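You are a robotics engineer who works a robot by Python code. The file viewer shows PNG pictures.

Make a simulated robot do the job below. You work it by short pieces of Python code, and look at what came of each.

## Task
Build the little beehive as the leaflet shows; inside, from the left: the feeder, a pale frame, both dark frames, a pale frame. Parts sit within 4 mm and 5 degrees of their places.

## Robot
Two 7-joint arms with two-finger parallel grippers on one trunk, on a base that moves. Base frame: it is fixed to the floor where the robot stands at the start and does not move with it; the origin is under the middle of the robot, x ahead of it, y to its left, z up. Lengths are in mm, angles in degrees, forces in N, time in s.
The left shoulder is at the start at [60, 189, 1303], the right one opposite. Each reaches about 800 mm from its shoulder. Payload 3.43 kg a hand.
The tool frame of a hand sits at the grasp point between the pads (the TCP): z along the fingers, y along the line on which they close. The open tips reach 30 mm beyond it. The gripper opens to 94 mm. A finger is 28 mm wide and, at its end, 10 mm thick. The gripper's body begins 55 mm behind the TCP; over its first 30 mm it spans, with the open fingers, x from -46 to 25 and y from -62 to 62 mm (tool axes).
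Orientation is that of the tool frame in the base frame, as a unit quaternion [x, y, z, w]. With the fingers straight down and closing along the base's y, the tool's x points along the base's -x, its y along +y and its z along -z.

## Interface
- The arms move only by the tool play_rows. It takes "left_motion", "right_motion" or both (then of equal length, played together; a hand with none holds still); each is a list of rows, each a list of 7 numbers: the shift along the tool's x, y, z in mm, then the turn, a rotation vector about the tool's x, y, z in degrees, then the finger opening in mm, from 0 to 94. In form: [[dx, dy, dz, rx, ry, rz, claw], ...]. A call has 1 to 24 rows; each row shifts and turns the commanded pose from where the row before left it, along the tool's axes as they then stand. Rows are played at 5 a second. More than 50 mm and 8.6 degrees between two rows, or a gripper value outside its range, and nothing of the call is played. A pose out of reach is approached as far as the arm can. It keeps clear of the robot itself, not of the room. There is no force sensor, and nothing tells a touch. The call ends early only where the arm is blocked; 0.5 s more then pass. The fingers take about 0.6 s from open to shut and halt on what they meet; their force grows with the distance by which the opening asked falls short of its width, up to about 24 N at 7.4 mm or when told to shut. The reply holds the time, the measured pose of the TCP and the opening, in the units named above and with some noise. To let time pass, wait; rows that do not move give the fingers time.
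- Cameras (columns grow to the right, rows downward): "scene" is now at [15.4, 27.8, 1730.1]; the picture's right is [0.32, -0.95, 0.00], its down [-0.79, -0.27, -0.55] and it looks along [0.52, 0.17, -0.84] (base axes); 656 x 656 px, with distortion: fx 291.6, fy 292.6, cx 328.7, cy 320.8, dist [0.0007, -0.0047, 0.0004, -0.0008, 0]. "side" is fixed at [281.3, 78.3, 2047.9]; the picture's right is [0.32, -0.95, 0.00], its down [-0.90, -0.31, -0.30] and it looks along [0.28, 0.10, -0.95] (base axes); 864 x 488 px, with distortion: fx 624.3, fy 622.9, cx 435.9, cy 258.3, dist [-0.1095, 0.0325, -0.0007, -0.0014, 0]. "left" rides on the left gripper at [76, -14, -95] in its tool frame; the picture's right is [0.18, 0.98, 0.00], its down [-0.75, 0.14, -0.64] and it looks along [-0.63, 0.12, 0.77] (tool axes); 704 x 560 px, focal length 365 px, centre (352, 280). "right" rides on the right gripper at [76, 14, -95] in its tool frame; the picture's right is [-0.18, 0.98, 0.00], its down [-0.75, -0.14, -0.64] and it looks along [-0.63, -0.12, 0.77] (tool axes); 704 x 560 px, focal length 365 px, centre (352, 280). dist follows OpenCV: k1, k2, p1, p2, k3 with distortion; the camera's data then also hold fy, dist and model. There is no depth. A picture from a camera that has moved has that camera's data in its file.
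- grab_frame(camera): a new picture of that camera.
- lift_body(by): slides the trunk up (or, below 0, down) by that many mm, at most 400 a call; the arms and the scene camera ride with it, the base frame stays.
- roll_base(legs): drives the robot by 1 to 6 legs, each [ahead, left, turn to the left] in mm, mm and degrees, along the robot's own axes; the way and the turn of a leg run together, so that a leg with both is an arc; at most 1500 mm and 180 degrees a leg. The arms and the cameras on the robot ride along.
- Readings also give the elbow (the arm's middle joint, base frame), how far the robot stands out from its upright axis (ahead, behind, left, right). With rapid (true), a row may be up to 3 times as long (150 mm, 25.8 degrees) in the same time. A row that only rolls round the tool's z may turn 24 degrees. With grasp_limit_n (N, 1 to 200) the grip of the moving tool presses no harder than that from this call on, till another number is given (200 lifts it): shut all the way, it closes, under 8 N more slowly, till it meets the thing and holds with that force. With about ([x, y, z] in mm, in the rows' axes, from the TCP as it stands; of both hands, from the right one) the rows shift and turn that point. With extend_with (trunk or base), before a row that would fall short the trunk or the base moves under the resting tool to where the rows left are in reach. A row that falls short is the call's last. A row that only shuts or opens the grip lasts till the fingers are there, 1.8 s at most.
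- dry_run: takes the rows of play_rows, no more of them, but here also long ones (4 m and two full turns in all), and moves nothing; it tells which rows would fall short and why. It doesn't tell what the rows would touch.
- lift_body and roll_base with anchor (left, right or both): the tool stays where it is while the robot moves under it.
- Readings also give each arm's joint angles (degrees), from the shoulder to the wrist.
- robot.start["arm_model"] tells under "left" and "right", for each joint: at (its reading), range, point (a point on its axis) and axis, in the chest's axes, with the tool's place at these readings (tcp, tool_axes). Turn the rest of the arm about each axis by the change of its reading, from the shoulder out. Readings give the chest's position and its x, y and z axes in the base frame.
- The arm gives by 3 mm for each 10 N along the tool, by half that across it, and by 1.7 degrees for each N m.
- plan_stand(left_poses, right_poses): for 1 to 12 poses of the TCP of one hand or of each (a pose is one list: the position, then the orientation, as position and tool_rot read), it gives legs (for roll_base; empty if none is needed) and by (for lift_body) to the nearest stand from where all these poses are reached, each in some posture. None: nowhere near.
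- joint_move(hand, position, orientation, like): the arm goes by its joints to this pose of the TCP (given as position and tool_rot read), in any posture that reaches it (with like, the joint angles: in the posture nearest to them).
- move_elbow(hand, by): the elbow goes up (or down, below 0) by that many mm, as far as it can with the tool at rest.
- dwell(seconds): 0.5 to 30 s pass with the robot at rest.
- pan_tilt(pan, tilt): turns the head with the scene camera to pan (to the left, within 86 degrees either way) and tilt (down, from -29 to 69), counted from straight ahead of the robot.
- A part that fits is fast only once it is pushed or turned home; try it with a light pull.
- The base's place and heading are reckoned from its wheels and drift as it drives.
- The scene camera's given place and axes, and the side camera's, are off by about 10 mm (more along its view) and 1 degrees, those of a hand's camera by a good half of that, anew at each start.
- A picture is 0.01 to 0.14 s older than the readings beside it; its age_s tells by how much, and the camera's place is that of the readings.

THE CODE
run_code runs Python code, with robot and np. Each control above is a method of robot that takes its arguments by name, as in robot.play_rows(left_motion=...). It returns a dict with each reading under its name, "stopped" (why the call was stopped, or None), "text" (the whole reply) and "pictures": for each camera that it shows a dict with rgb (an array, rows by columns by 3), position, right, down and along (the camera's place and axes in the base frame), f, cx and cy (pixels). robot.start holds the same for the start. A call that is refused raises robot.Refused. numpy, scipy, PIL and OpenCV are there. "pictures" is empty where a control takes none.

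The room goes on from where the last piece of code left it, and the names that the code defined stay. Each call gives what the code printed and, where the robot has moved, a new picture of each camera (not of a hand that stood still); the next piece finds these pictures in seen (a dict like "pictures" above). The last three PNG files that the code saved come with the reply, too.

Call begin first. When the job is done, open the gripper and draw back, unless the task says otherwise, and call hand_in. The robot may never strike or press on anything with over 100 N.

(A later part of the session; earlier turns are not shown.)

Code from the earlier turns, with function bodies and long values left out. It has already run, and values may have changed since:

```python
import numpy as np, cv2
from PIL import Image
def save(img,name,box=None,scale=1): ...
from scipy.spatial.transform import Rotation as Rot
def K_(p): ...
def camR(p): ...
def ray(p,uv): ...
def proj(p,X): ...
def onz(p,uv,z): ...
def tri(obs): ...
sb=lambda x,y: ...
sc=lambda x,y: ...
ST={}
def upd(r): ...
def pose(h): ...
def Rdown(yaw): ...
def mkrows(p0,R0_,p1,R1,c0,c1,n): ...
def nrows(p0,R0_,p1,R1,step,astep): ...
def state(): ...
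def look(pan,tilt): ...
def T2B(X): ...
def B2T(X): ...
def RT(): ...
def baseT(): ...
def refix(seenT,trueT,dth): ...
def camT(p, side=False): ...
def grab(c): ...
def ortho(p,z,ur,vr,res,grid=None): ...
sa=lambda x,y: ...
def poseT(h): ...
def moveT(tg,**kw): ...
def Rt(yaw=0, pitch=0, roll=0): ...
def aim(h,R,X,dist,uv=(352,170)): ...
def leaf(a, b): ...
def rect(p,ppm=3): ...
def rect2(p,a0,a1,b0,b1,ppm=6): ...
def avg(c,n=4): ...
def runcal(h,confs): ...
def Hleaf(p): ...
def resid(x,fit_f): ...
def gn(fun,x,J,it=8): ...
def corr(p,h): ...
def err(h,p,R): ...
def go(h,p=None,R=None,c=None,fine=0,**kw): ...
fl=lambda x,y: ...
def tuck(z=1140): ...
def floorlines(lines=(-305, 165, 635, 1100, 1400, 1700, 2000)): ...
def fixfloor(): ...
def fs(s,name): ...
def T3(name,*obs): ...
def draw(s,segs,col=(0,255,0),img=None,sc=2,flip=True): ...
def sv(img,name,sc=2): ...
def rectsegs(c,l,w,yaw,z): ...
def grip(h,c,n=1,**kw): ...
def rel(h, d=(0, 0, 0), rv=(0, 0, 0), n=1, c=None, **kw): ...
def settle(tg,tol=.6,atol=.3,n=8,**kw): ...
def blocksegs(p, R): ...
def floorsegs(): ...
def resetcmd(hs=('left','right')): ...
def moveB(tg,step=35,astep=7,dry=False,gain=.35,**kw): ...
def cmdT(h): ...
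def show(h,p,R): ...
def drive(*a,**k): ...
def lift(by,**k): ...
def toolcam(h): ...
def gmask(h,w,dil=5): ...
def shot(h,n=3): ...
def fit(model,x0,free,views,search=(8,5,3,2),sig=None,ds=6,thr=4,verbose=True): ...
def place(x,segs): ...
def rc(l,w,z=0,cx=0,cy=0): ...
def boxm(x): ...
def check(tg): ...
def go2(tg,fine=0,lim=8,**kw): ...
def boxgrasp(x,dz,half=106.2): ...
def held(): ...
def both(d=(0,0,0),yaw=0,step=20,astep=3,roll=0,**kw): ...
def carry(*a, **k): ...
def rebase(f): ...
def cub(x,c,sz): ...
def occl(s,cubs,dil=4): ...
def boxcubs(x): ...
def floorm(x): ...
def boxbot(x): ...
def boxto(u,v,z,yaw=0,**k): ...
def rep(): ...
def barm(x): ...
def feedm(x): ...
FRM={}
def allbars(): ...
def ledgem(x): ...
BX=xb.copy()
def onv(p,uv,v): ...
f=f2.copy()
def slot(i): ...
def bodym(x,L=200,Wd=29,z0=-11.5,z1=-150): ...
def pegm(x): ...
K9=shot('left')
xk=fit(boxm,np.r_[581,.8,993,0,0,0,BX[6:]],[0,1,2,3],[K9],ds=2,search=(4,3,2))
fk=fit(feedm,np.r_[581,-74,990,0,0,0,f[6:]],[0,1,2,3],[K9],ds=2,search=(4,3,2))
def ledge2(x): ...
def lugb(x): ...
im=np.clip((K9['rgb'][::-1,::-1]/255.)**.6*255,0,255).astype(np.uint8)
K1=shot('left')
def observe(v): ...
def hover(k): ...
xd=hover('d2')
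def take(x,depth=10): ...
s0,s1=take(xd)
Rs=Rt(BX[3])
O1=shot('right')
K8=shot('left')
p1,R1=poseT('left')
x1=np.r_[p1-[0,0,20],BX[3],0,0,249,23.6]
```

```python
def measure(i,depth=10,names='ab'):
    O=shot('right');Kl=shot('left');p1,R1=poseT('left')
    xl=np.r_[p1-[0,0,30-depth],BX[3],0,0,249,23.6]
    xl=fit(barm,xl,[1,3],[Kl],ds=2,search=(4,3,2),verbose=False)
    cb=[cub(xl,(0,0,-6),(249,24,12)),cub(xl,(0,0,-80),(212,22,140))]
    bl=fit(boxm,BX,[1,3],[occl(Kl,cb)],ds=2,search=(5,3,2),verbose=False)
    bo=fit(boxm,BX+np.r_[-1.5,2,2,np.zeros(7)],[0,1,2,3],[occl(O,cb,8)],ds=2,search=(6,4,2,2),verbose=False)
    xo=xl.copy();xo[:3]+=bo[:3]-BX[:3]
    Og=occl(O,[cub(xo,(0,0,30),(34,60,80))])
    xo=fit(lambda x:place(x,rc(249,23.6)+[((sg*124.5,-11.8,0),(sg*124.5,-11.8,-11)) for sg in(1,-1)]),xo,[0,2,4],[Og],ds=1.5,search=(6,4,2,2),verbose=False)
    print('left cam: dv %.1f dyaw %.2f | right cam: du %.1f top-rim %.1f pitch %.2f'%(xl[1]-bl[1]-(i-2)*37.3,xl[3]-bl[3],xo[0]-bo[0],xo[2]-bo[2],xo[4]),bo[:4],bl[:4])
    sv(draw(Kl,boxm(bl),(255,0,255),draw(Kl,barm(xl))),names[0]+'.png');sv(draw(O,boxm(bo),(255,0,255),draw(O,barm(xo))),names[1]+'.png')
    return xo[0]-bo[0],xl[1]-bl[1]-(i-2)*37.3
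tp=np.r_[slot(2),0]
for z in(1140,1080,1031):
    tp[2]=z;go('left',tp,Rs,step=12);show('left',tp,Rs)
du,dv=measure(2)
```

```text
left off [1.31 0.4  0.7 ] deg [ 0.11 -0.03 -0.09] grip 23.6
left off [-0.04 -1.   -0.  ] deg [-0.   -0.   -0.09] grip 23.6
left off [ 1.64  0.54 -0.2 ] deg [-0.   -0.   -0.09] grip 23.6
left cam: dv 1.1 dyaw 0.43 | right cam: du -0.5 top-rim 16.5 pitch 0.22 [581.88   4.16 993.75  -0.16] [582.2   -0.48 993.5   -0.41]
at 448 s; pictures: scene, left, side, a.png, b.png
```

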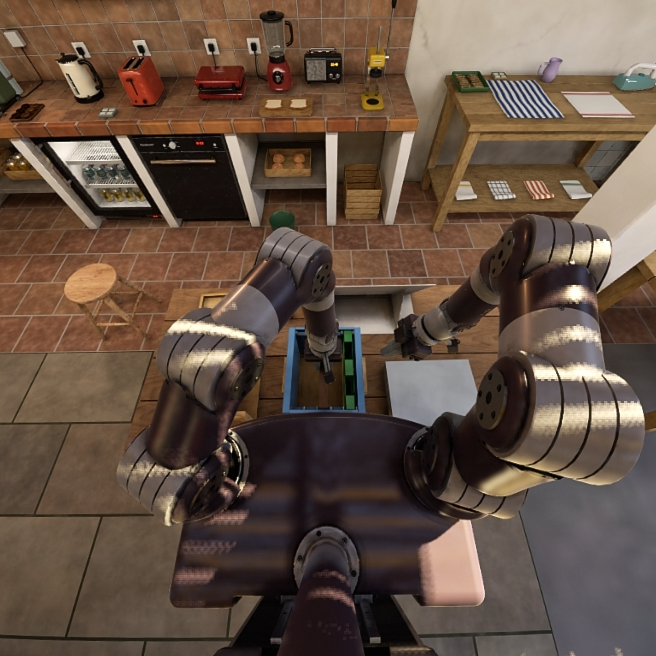

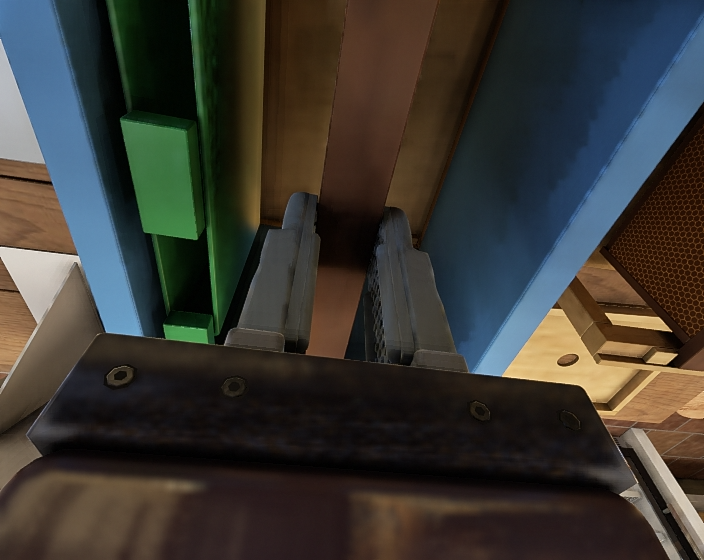

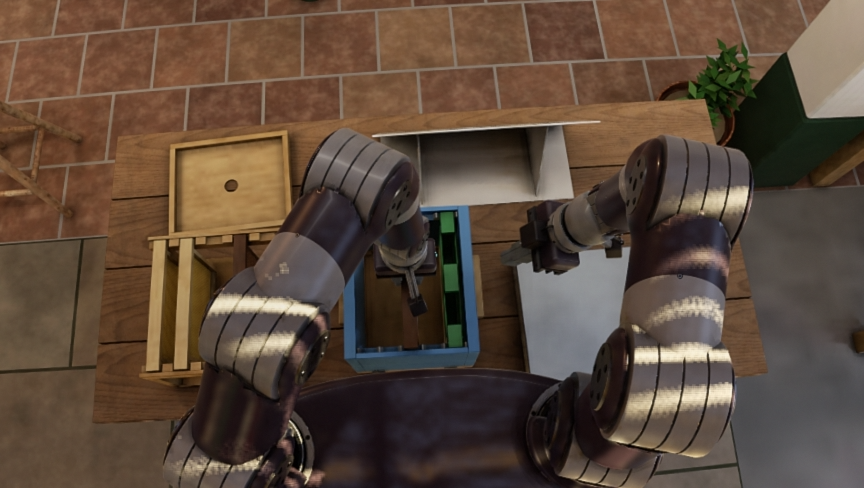

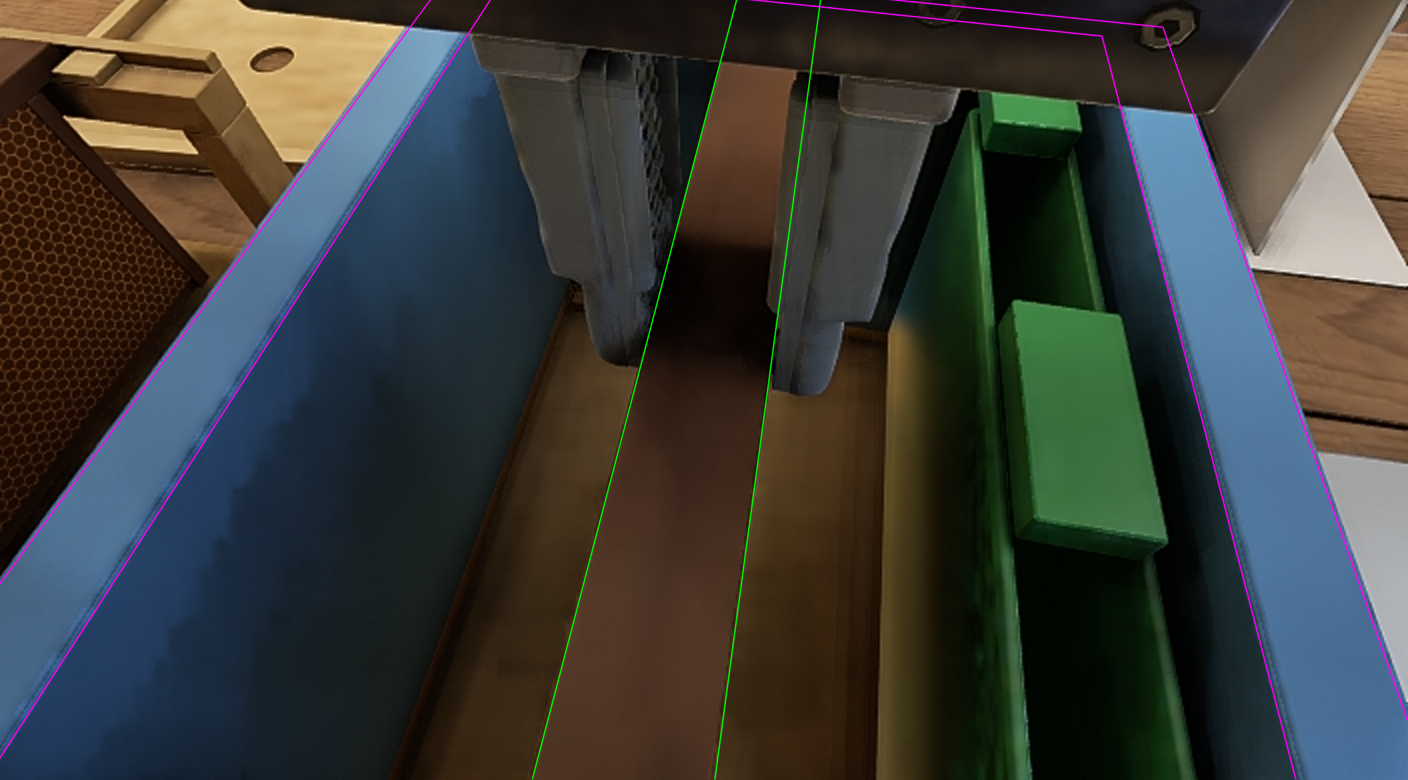

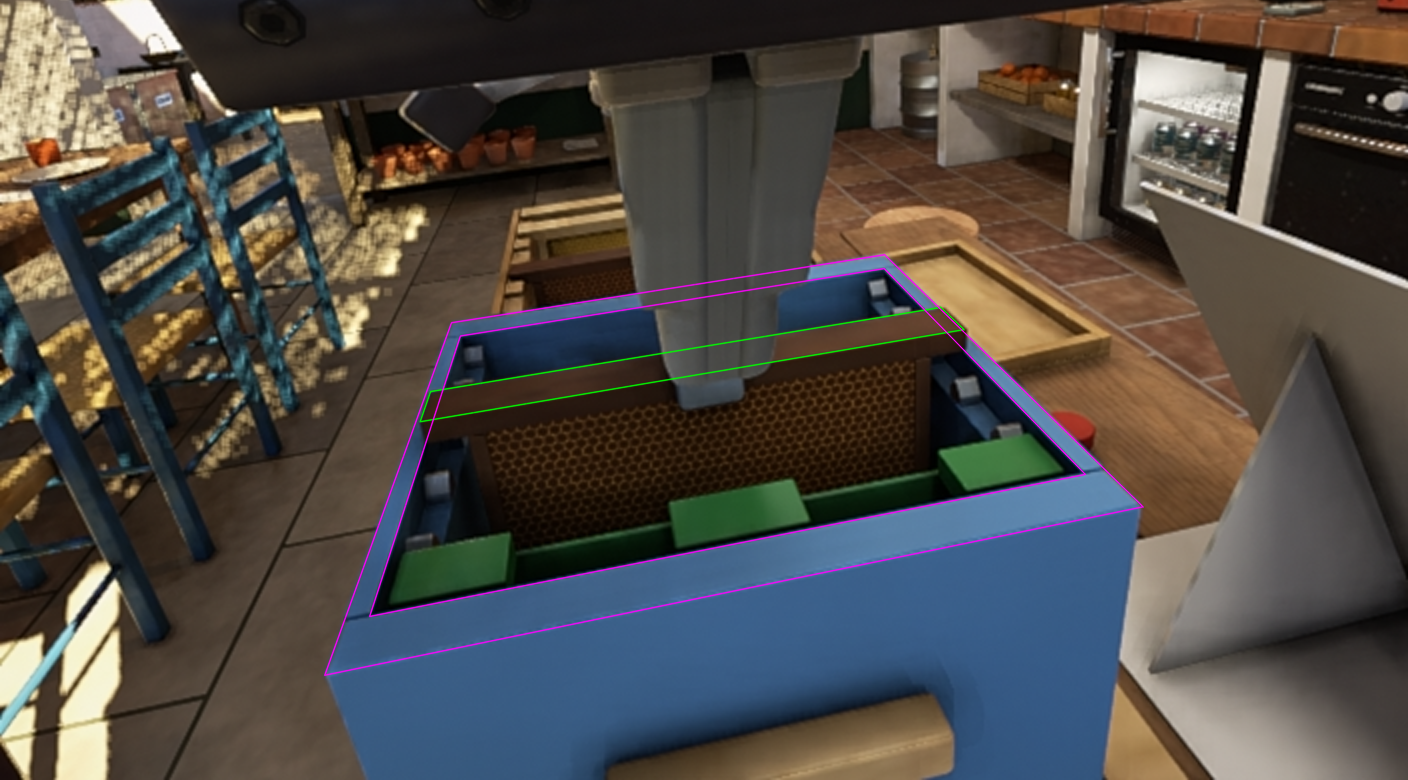

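```python
def seat(du,dv,yaw,zs,opn=32,release=True):
    p=poseT('left')[0]-[du,dv,0];R=Rt(yaw);print('target',p)
    for z in zs:
        p[2]=z;go('left',p,R,step=4,gain=.25 if z>zs[-1]+3 else 0);show('left',p,R)
    return p,R
p,R=seat(du,dv,-.3,(1026,1019,1013,1009.3))
O=shot('right');save(O['rgb'][::-1,::-1],'a.png',(150,280,590,520),3)
```

```text
target [ 584.35    0.22 1030.8 ]
left off [ 0.23 -0.88 -0.8 ] deg [-0.   -0.    0.13] grip 23.6
left off [0.61 0.65 0.7 ] deg [-0.   -0.    0.13] grip 23.6
left off [ 0.25 -0.3   1.2 ] deg [ 0.11 -0.03  0.13] grip 23.6
left off [-1.94 -1.52  0.9 ] deg [-0.03 -0.11  0.13] grip 23.6
at 451 s; pictures: scene, left, side, a.png
```

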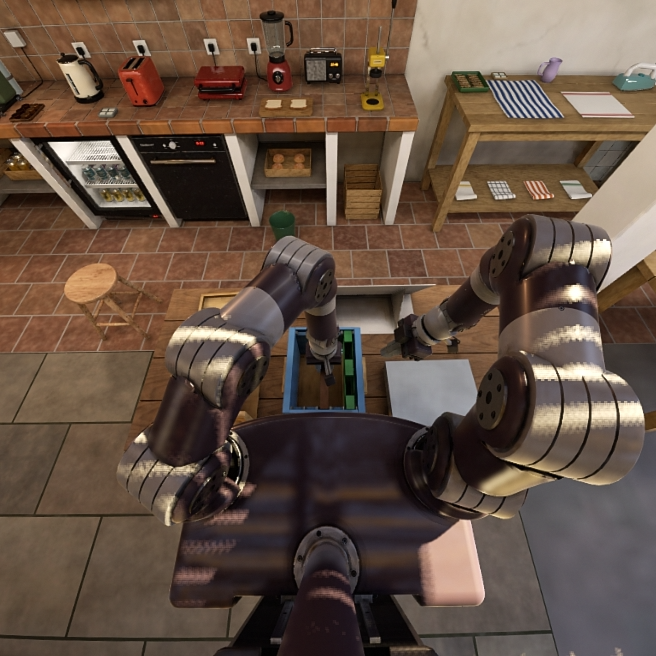

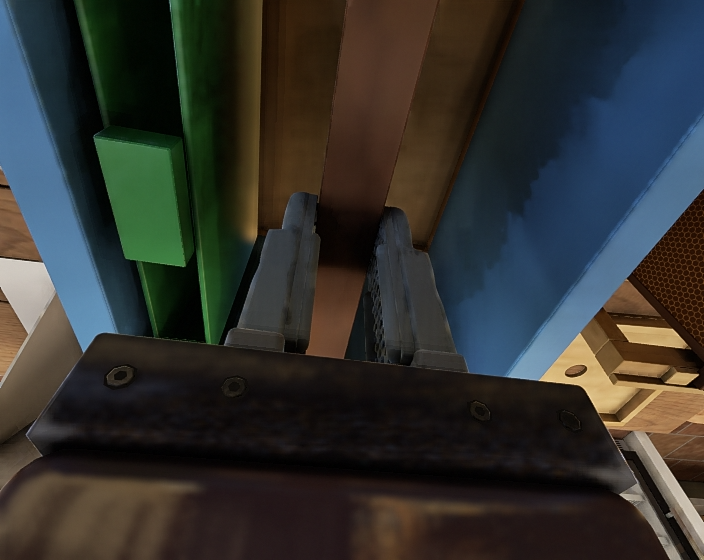

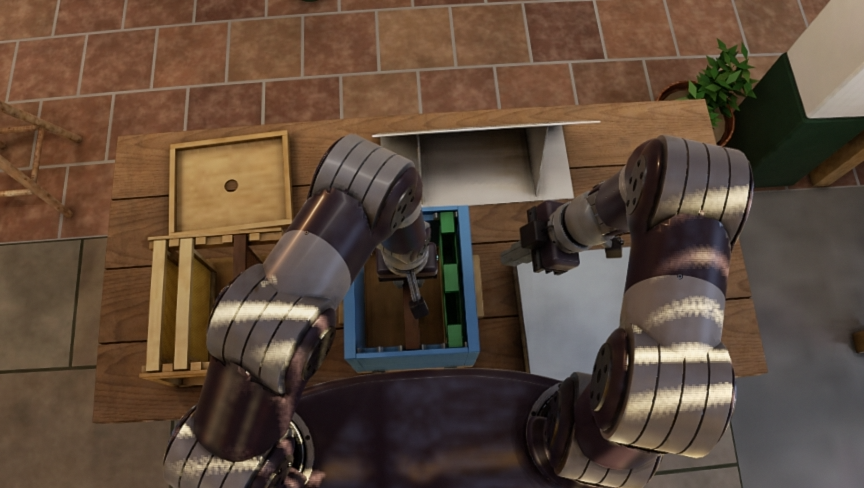

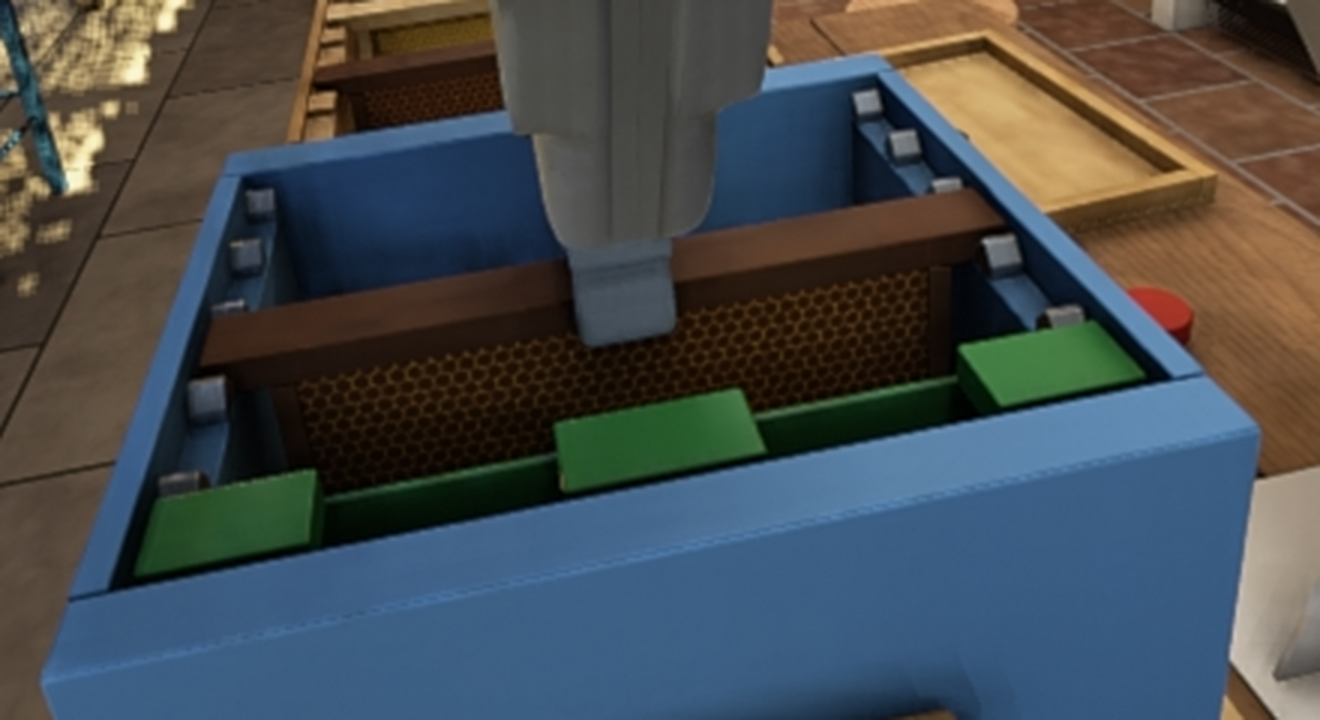

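```python
def centre(p,R,z=1010.,n=4,tol=.9):
    for i in range(n):
        e=p[:2]-poseT('left')[0][:2]
        if np.linalg.norm(e)<tol: break
        q=cmdT('left')[0].copy();q[:2]+=.5*e;q[2]=z
        go('left',q,R,gain=0);show('left',np.r_[p[:2],z],R)
centre(p,R)
grip('left',32,2)
q=cmdT('left')[0]+[0,0,45];go('left',q,R,step=8)
O=shot('right');save(O['rgb'][::-1,::-1],'b.png',(150,280,590,520),3)
go('left',[583,0,1090],R)
xd=hover('d1')
```

```text
left off [-1.93 -0.94  0.2 ] deg [ 0.08 -0.14 -0.13] grip 23.6
left off [ 0.41 -0.05 -0.  ] deg [ 0.06  0.22 -0.13] grip 23.6
grip [31.3]
fit [579.03 317.   943.2    0.92   0.     0.   249.    23.6 ] n 181 inl 164 med 0.49
at 460 s; pictures: scene, left, side, b.png, a.png
```

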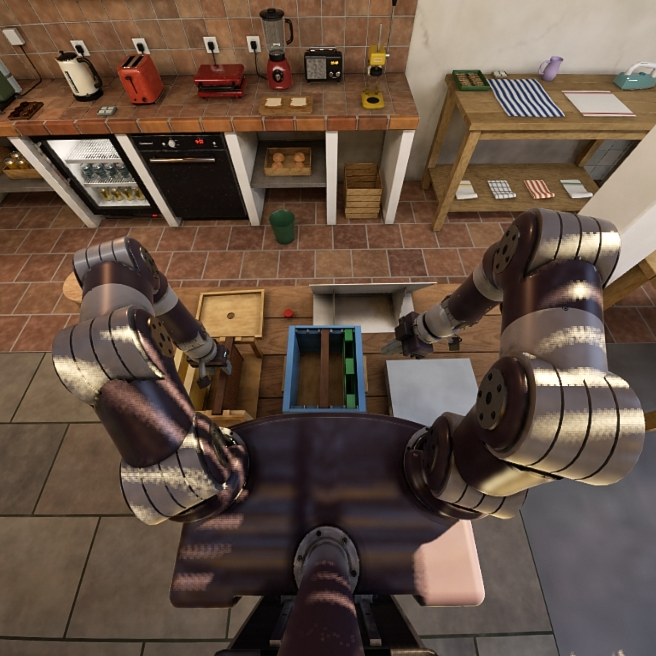

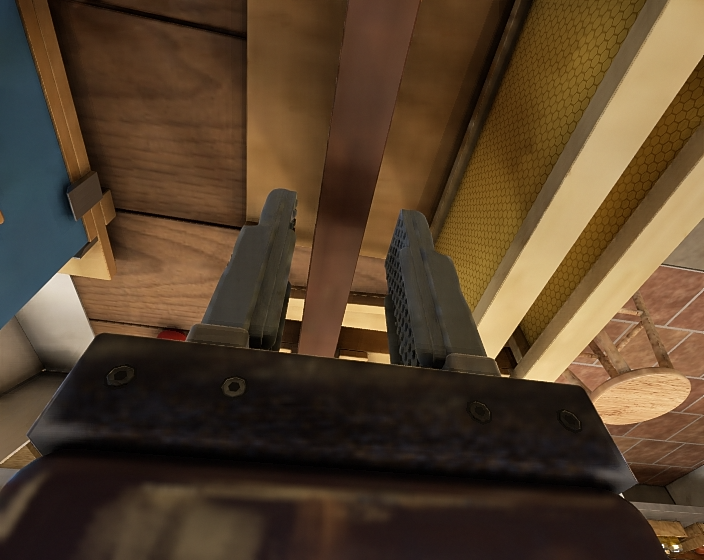

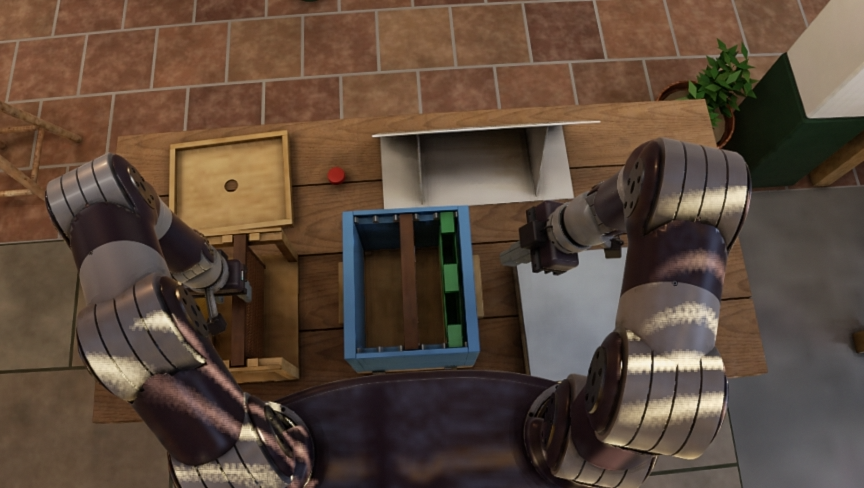

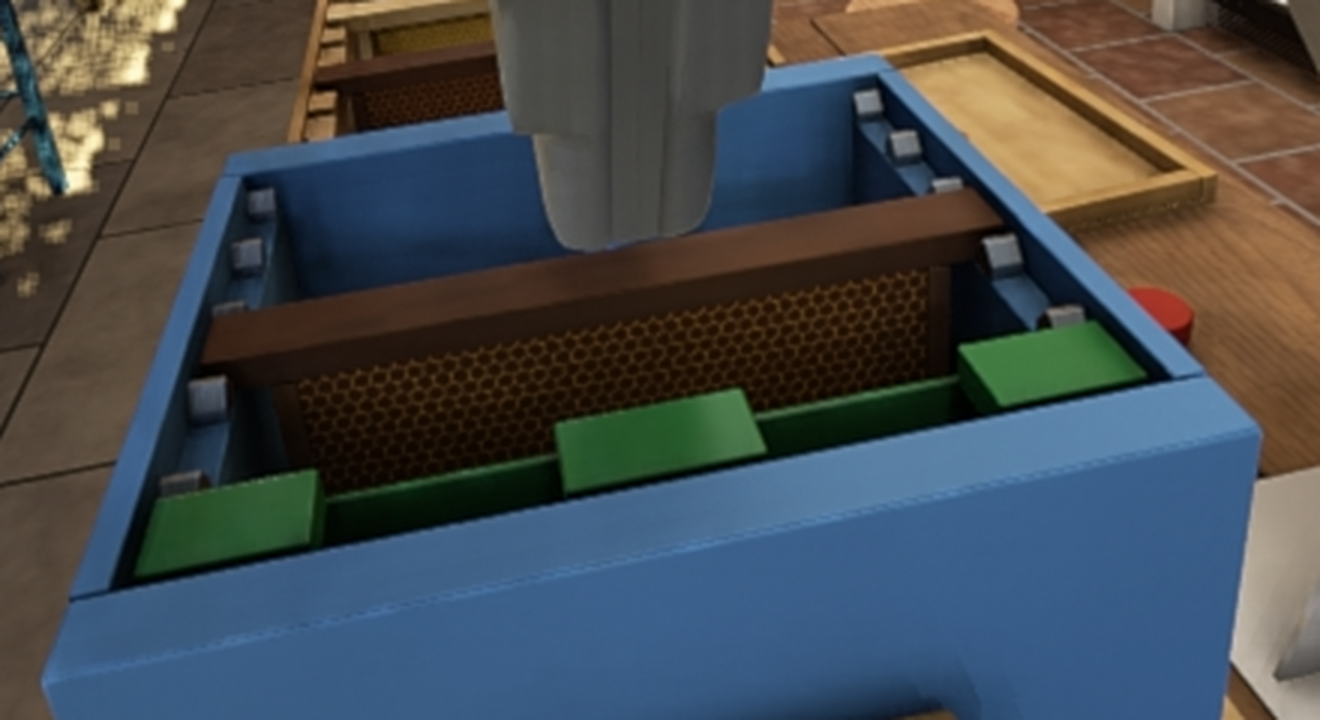

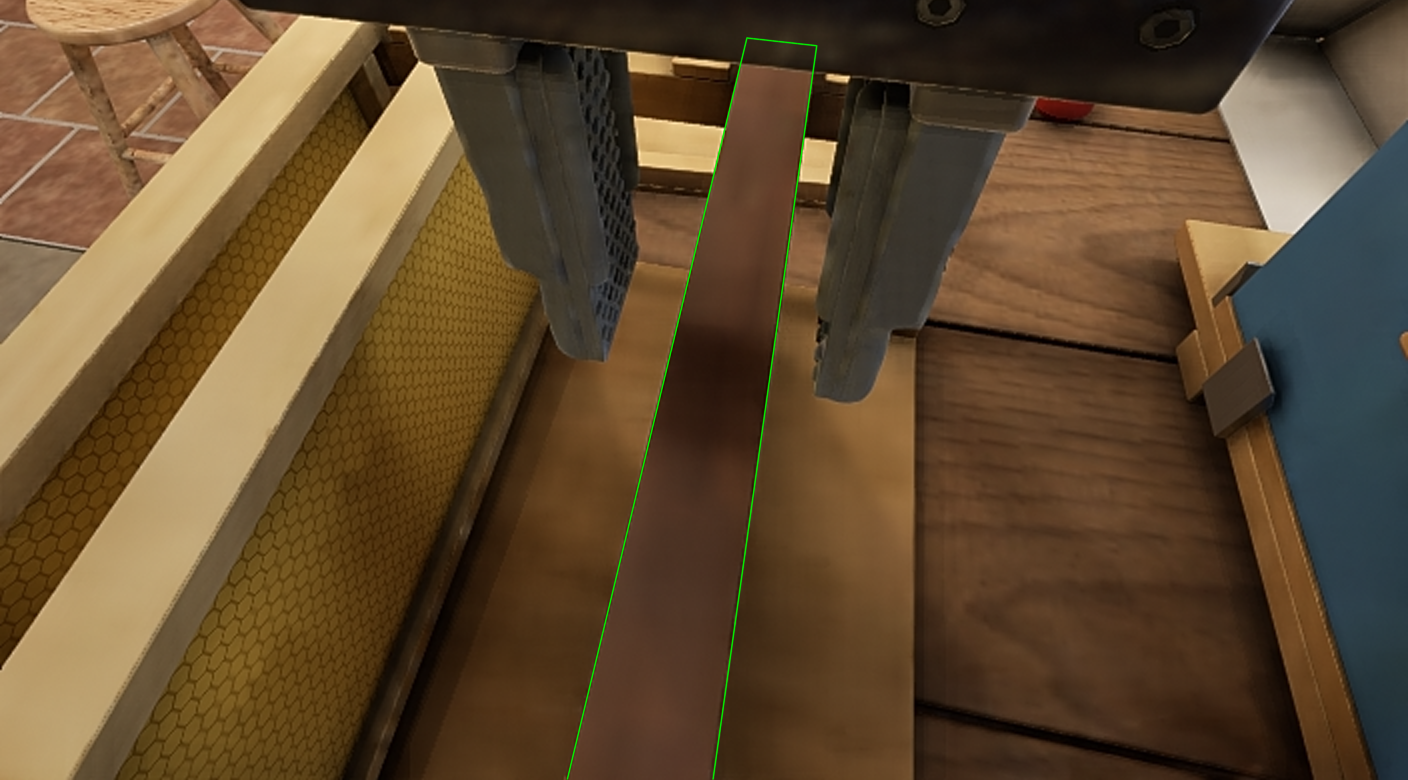

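```python
xd[3]=.8;xd[1]=316.7
s0,s1=take(xd)
Rs=Rt(-.2)
tp=np.r_[slot(3)+[1.5,-.5],1200];go('left',tp,Rs,step=20)
O1=shot('right');fs(O1,'c.png')
for z in(1140,1080,1031):
    tp[2]=z;go('left',tp,Rs,step=12);show('left',tp,Rs)
du,dv=measure(3)
```

```text
left off [ 0.37 -0.3   0.3 ] deg [0.03 0.11 0.08] grip 39.5
grip [23.7]
gripped at [580.2  316.64 964.1 ]
left off [ 1.24 -0.61  1.3 ] deg [-0.08  0.14  0.08] grip 23.7
23.7
left off [ 0.05  1.   -0.2 ] deg [ 0.08 -0.14  0.14] grip 23.7
left off [-0.68  1.34  1.3 ] deg [ 0.22 -0.06 -0.34] grip 23.7
left off [ 0.84  1.69 -1.  ] deg [-0.36 -0.01 -0.23] grip 23.7
left cam: dv 0.8 dyaw 0.18 | right cam: du 1.5 top-rim 15.1 pitch -0.04 [582.9    3.15 995.02  -0.2 ] [582.2   -0.34 993.5   -0.72]
at 474 s; pictures: scene, left, side, c.png, a.png, b.png
```

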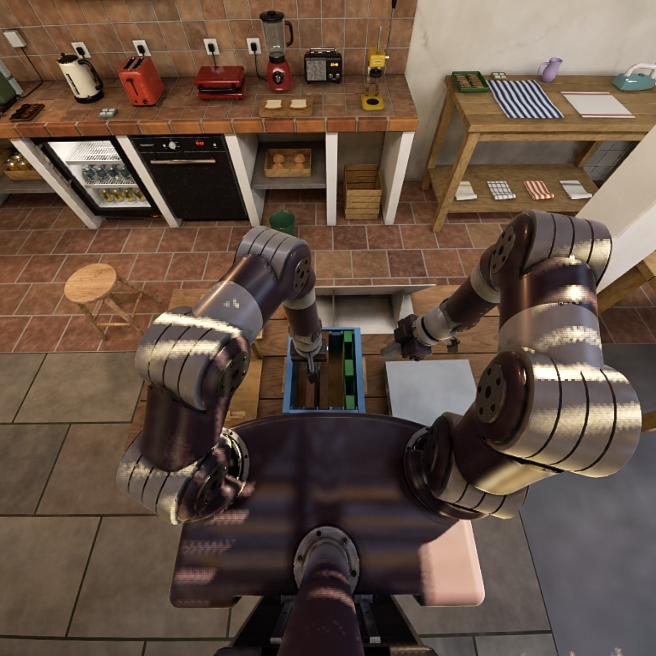

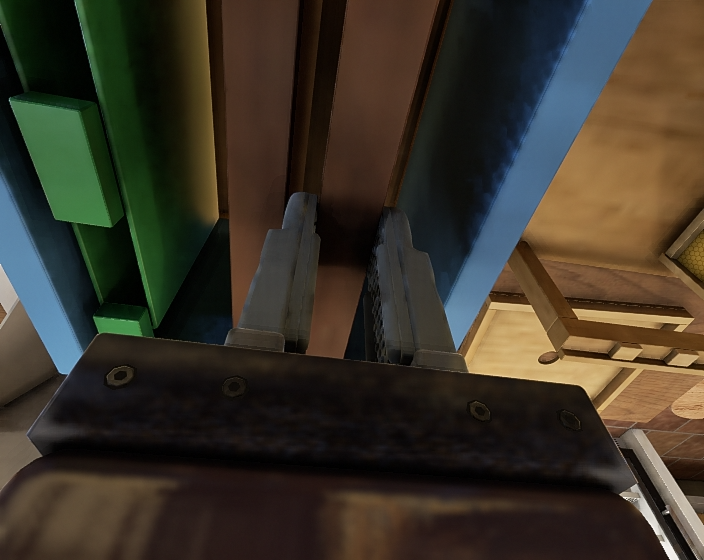

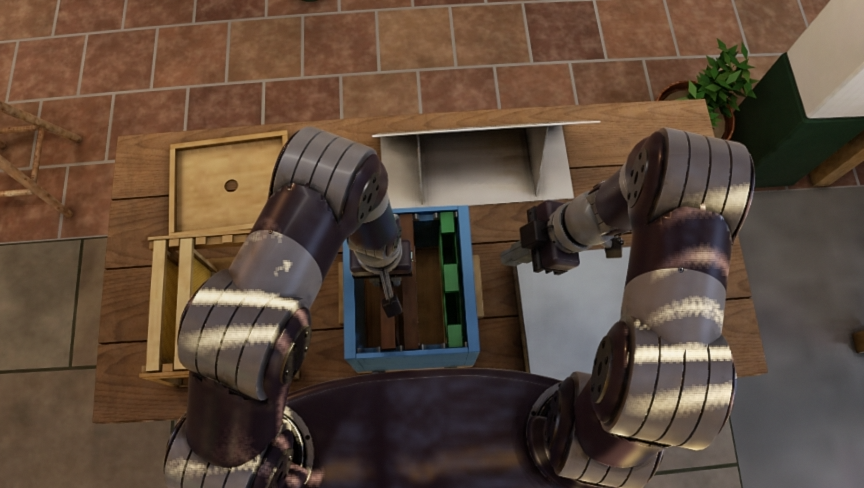

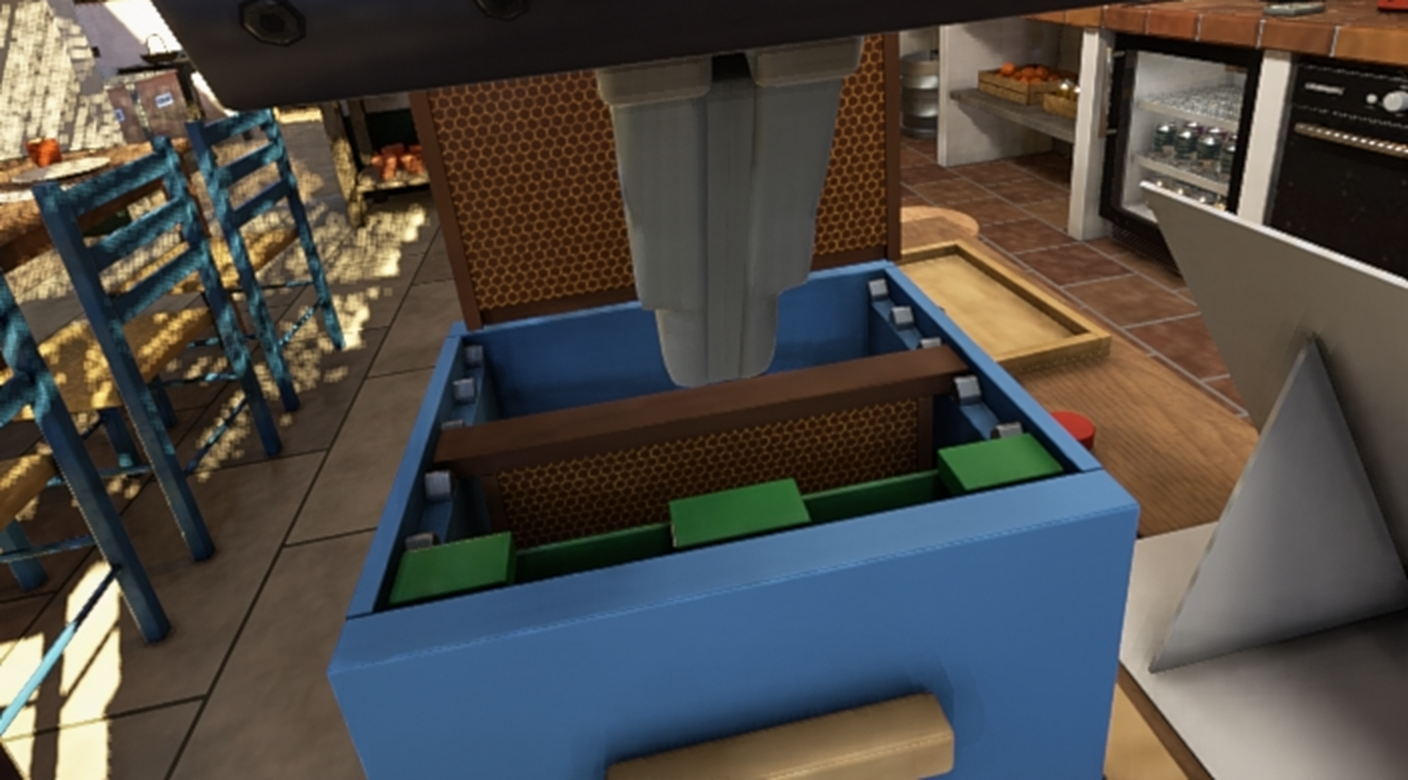

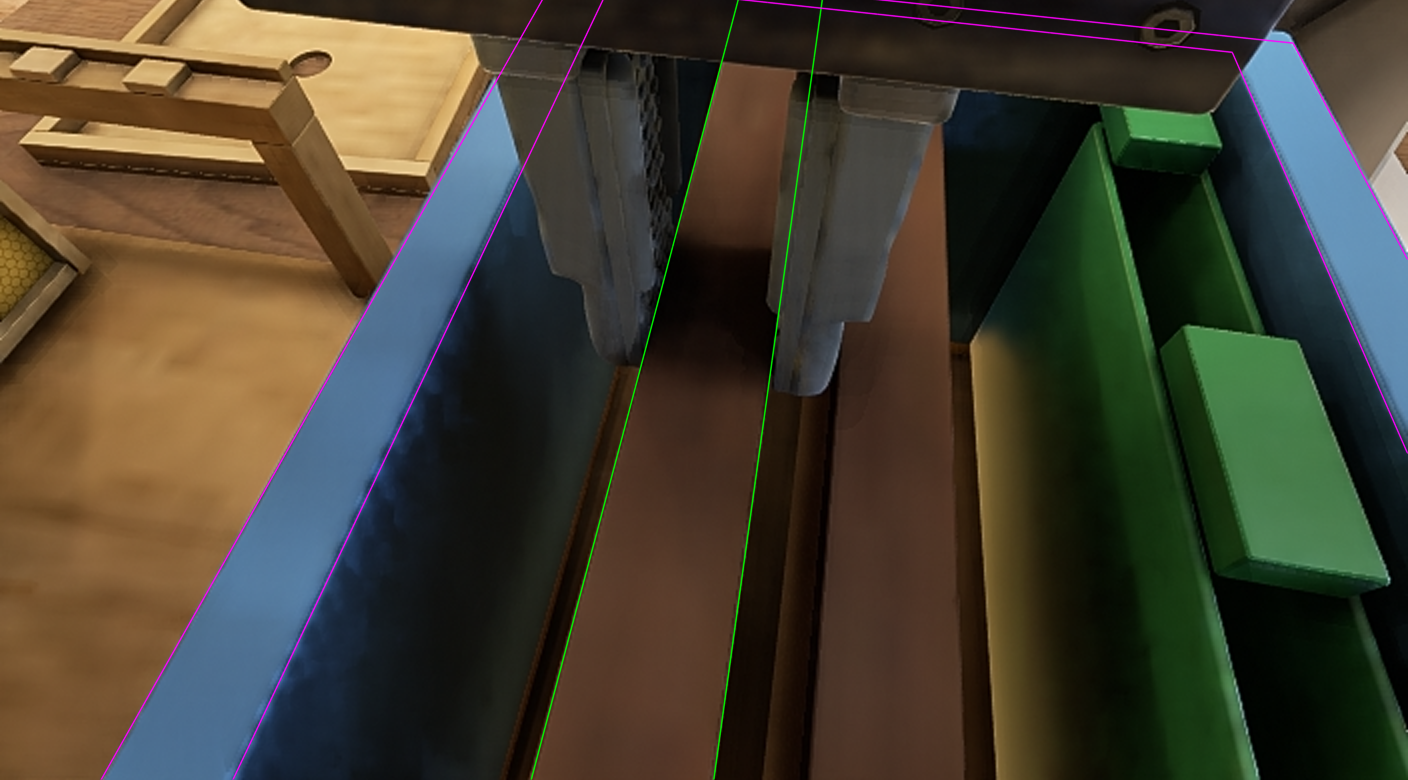

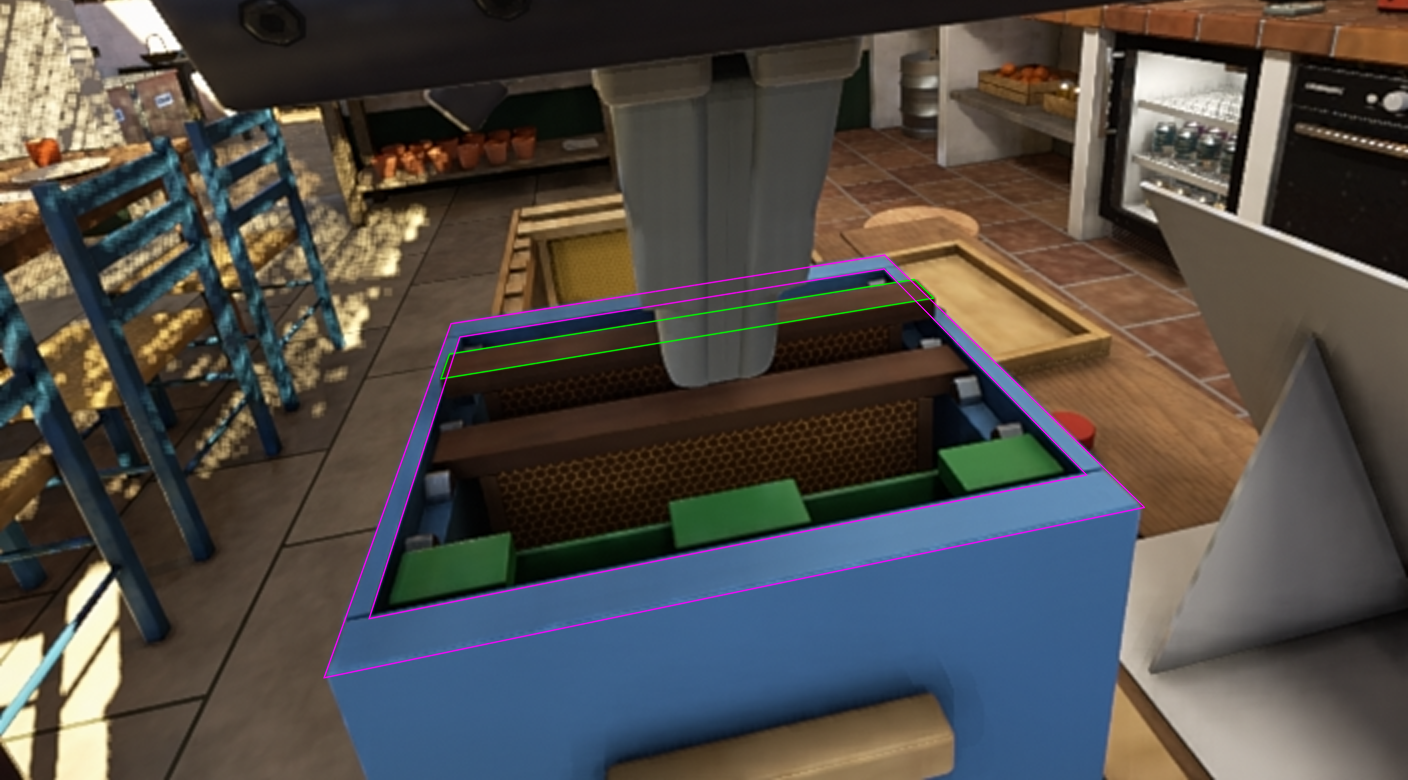

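```python
def seat(du,dv,dyaw,zs):
    p,R=cmdT('left');p=p-[du,dv,0];R=Rot.from_euler('z',-dyaw,degrees=True)*R;print('target',p)
    for z in zs:
        p[2]=z;go('left',p,R,step=4,gain=0);show('left',p,R)
    return p,R
p,R=seat(du,dv-.3,.15,(1027,1018,1010.3))
du,dv=measure(3)
```

```text
target [ 582.54   37.7  1030.65]
left off [-1.62 -0.48 -0.7 ] deg [-0.09  0.07  0.  ] grip 23.7
left off [-0.14  0.36  0.5 ] deg [-0.09  0.07  0.  ] grip 23.7
left off [-0.34 -1.64  1.1 ] deg [-0.24 -0.01  0.  ] grip 23.7
left cam: dv -0.7 dyaw -0.17 | right cam: du -5.3 top-rim -5.1 pitch 0.04 [582.87   4.32 994.9   -0.24] [582.2    0.76 993.5   -0.27]
at 477 s; pictures: scene, left, side, a.png, b.png
```

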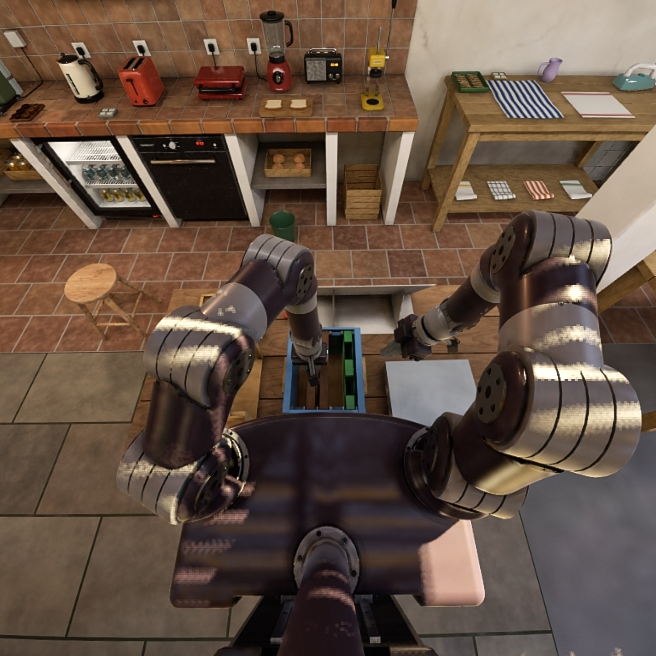

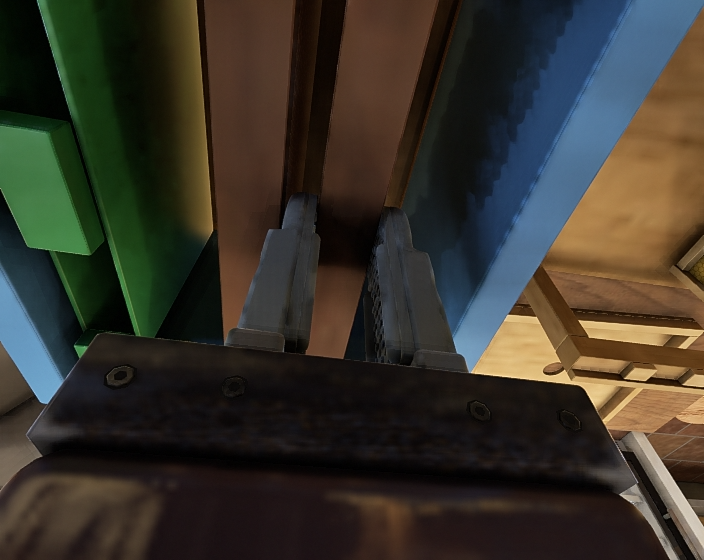

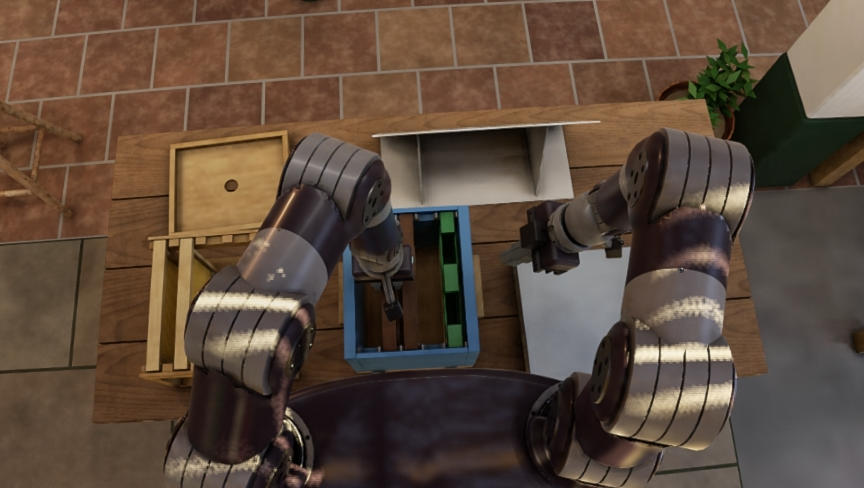

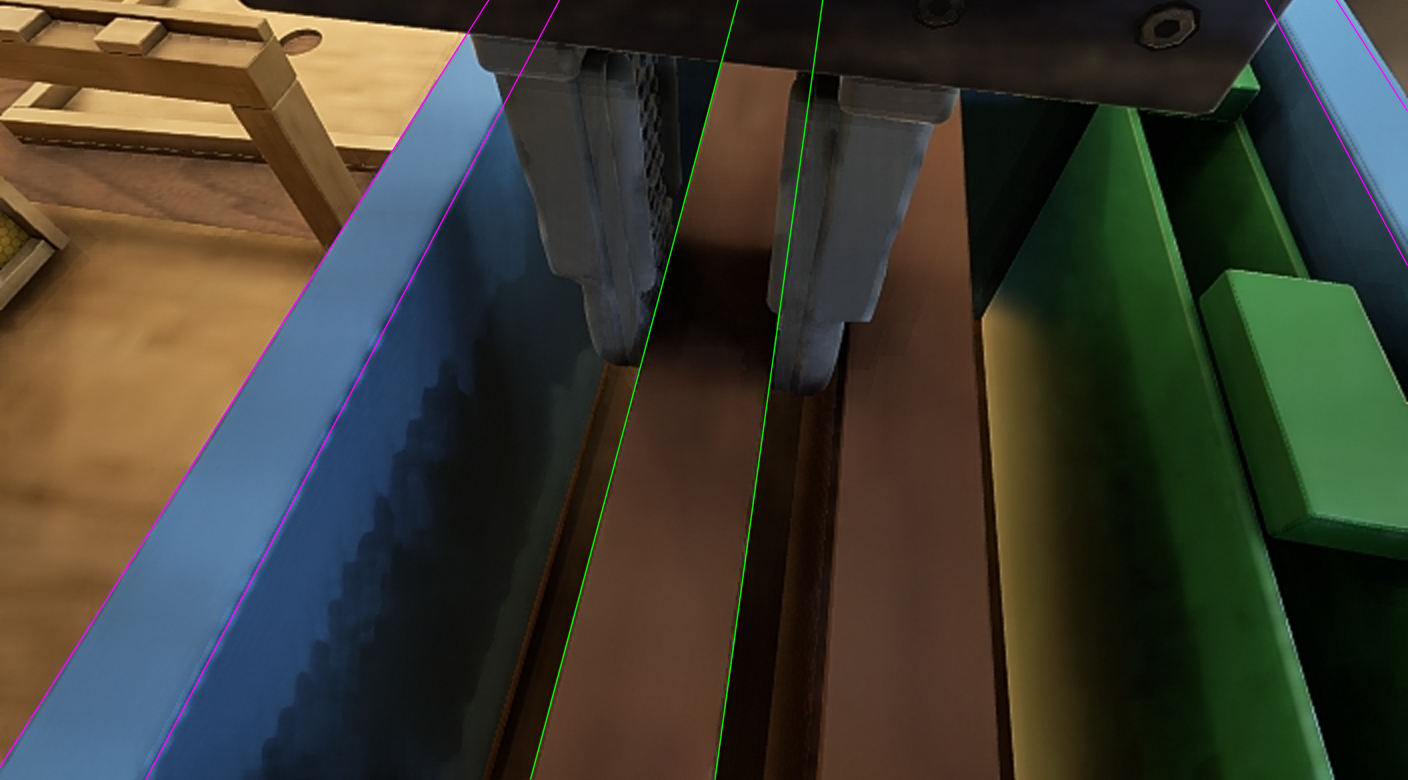

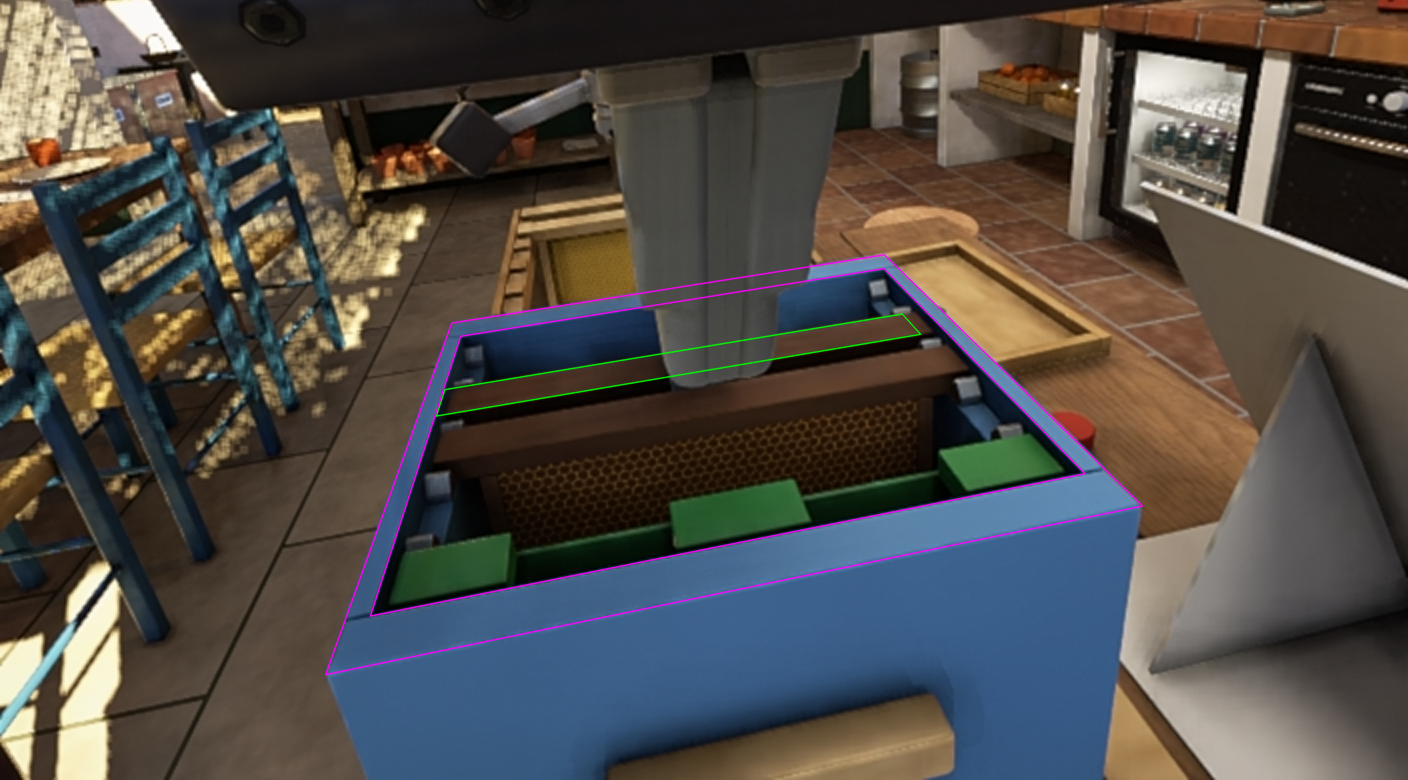

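```python
def letgo(opn=28.5):
    grip('left',opn,2)
    q,R=cmdT('left');go('left',q+[0,0,16],R,step=4,gain=0);go('left',q+[0,0,70],R,step=15,gain=.2)
letgo()
def topview(name='a'):
    go('left',[525,10,1175],Rt(0,-12),c=94);s=shot('left')
    xb=fit(boxm,BX,[0,1,2,3],[s],ds=3,search=(4,3,2))
    im=ortho(s,xb[2]-3.5,(xb[0]-145,xb[0]+145),(xb[1]-125,xb[1]+125),.28)
    for i in range(5):
        for a,b in place(np.r_[0,0,0,xb[3],0,0],rc(249,23.6,cy=(i-2)*37.3)):
            cv2.line(im,(int(round((125-a[1])/.28)),int(round((145-a[0])/.28))),(int(round((125-b[1])/.28)),int(round((145-b[0])/.28))),(0,255,255),1)
    Image.fromarray(np.clip((im/255.)**.7*255,0,255).astype(np.uint8)).save(name+'.png');return s,xb
s,xb=topview()
```

```text
grip [28.5]
fit [582.72   0.46 991.77  -0.19   0.     0.   272.59 232.05 256.26 193.28] n 357 inl 355 med 0.25
at 481 s; pictures: scene, left, side, a.png
```

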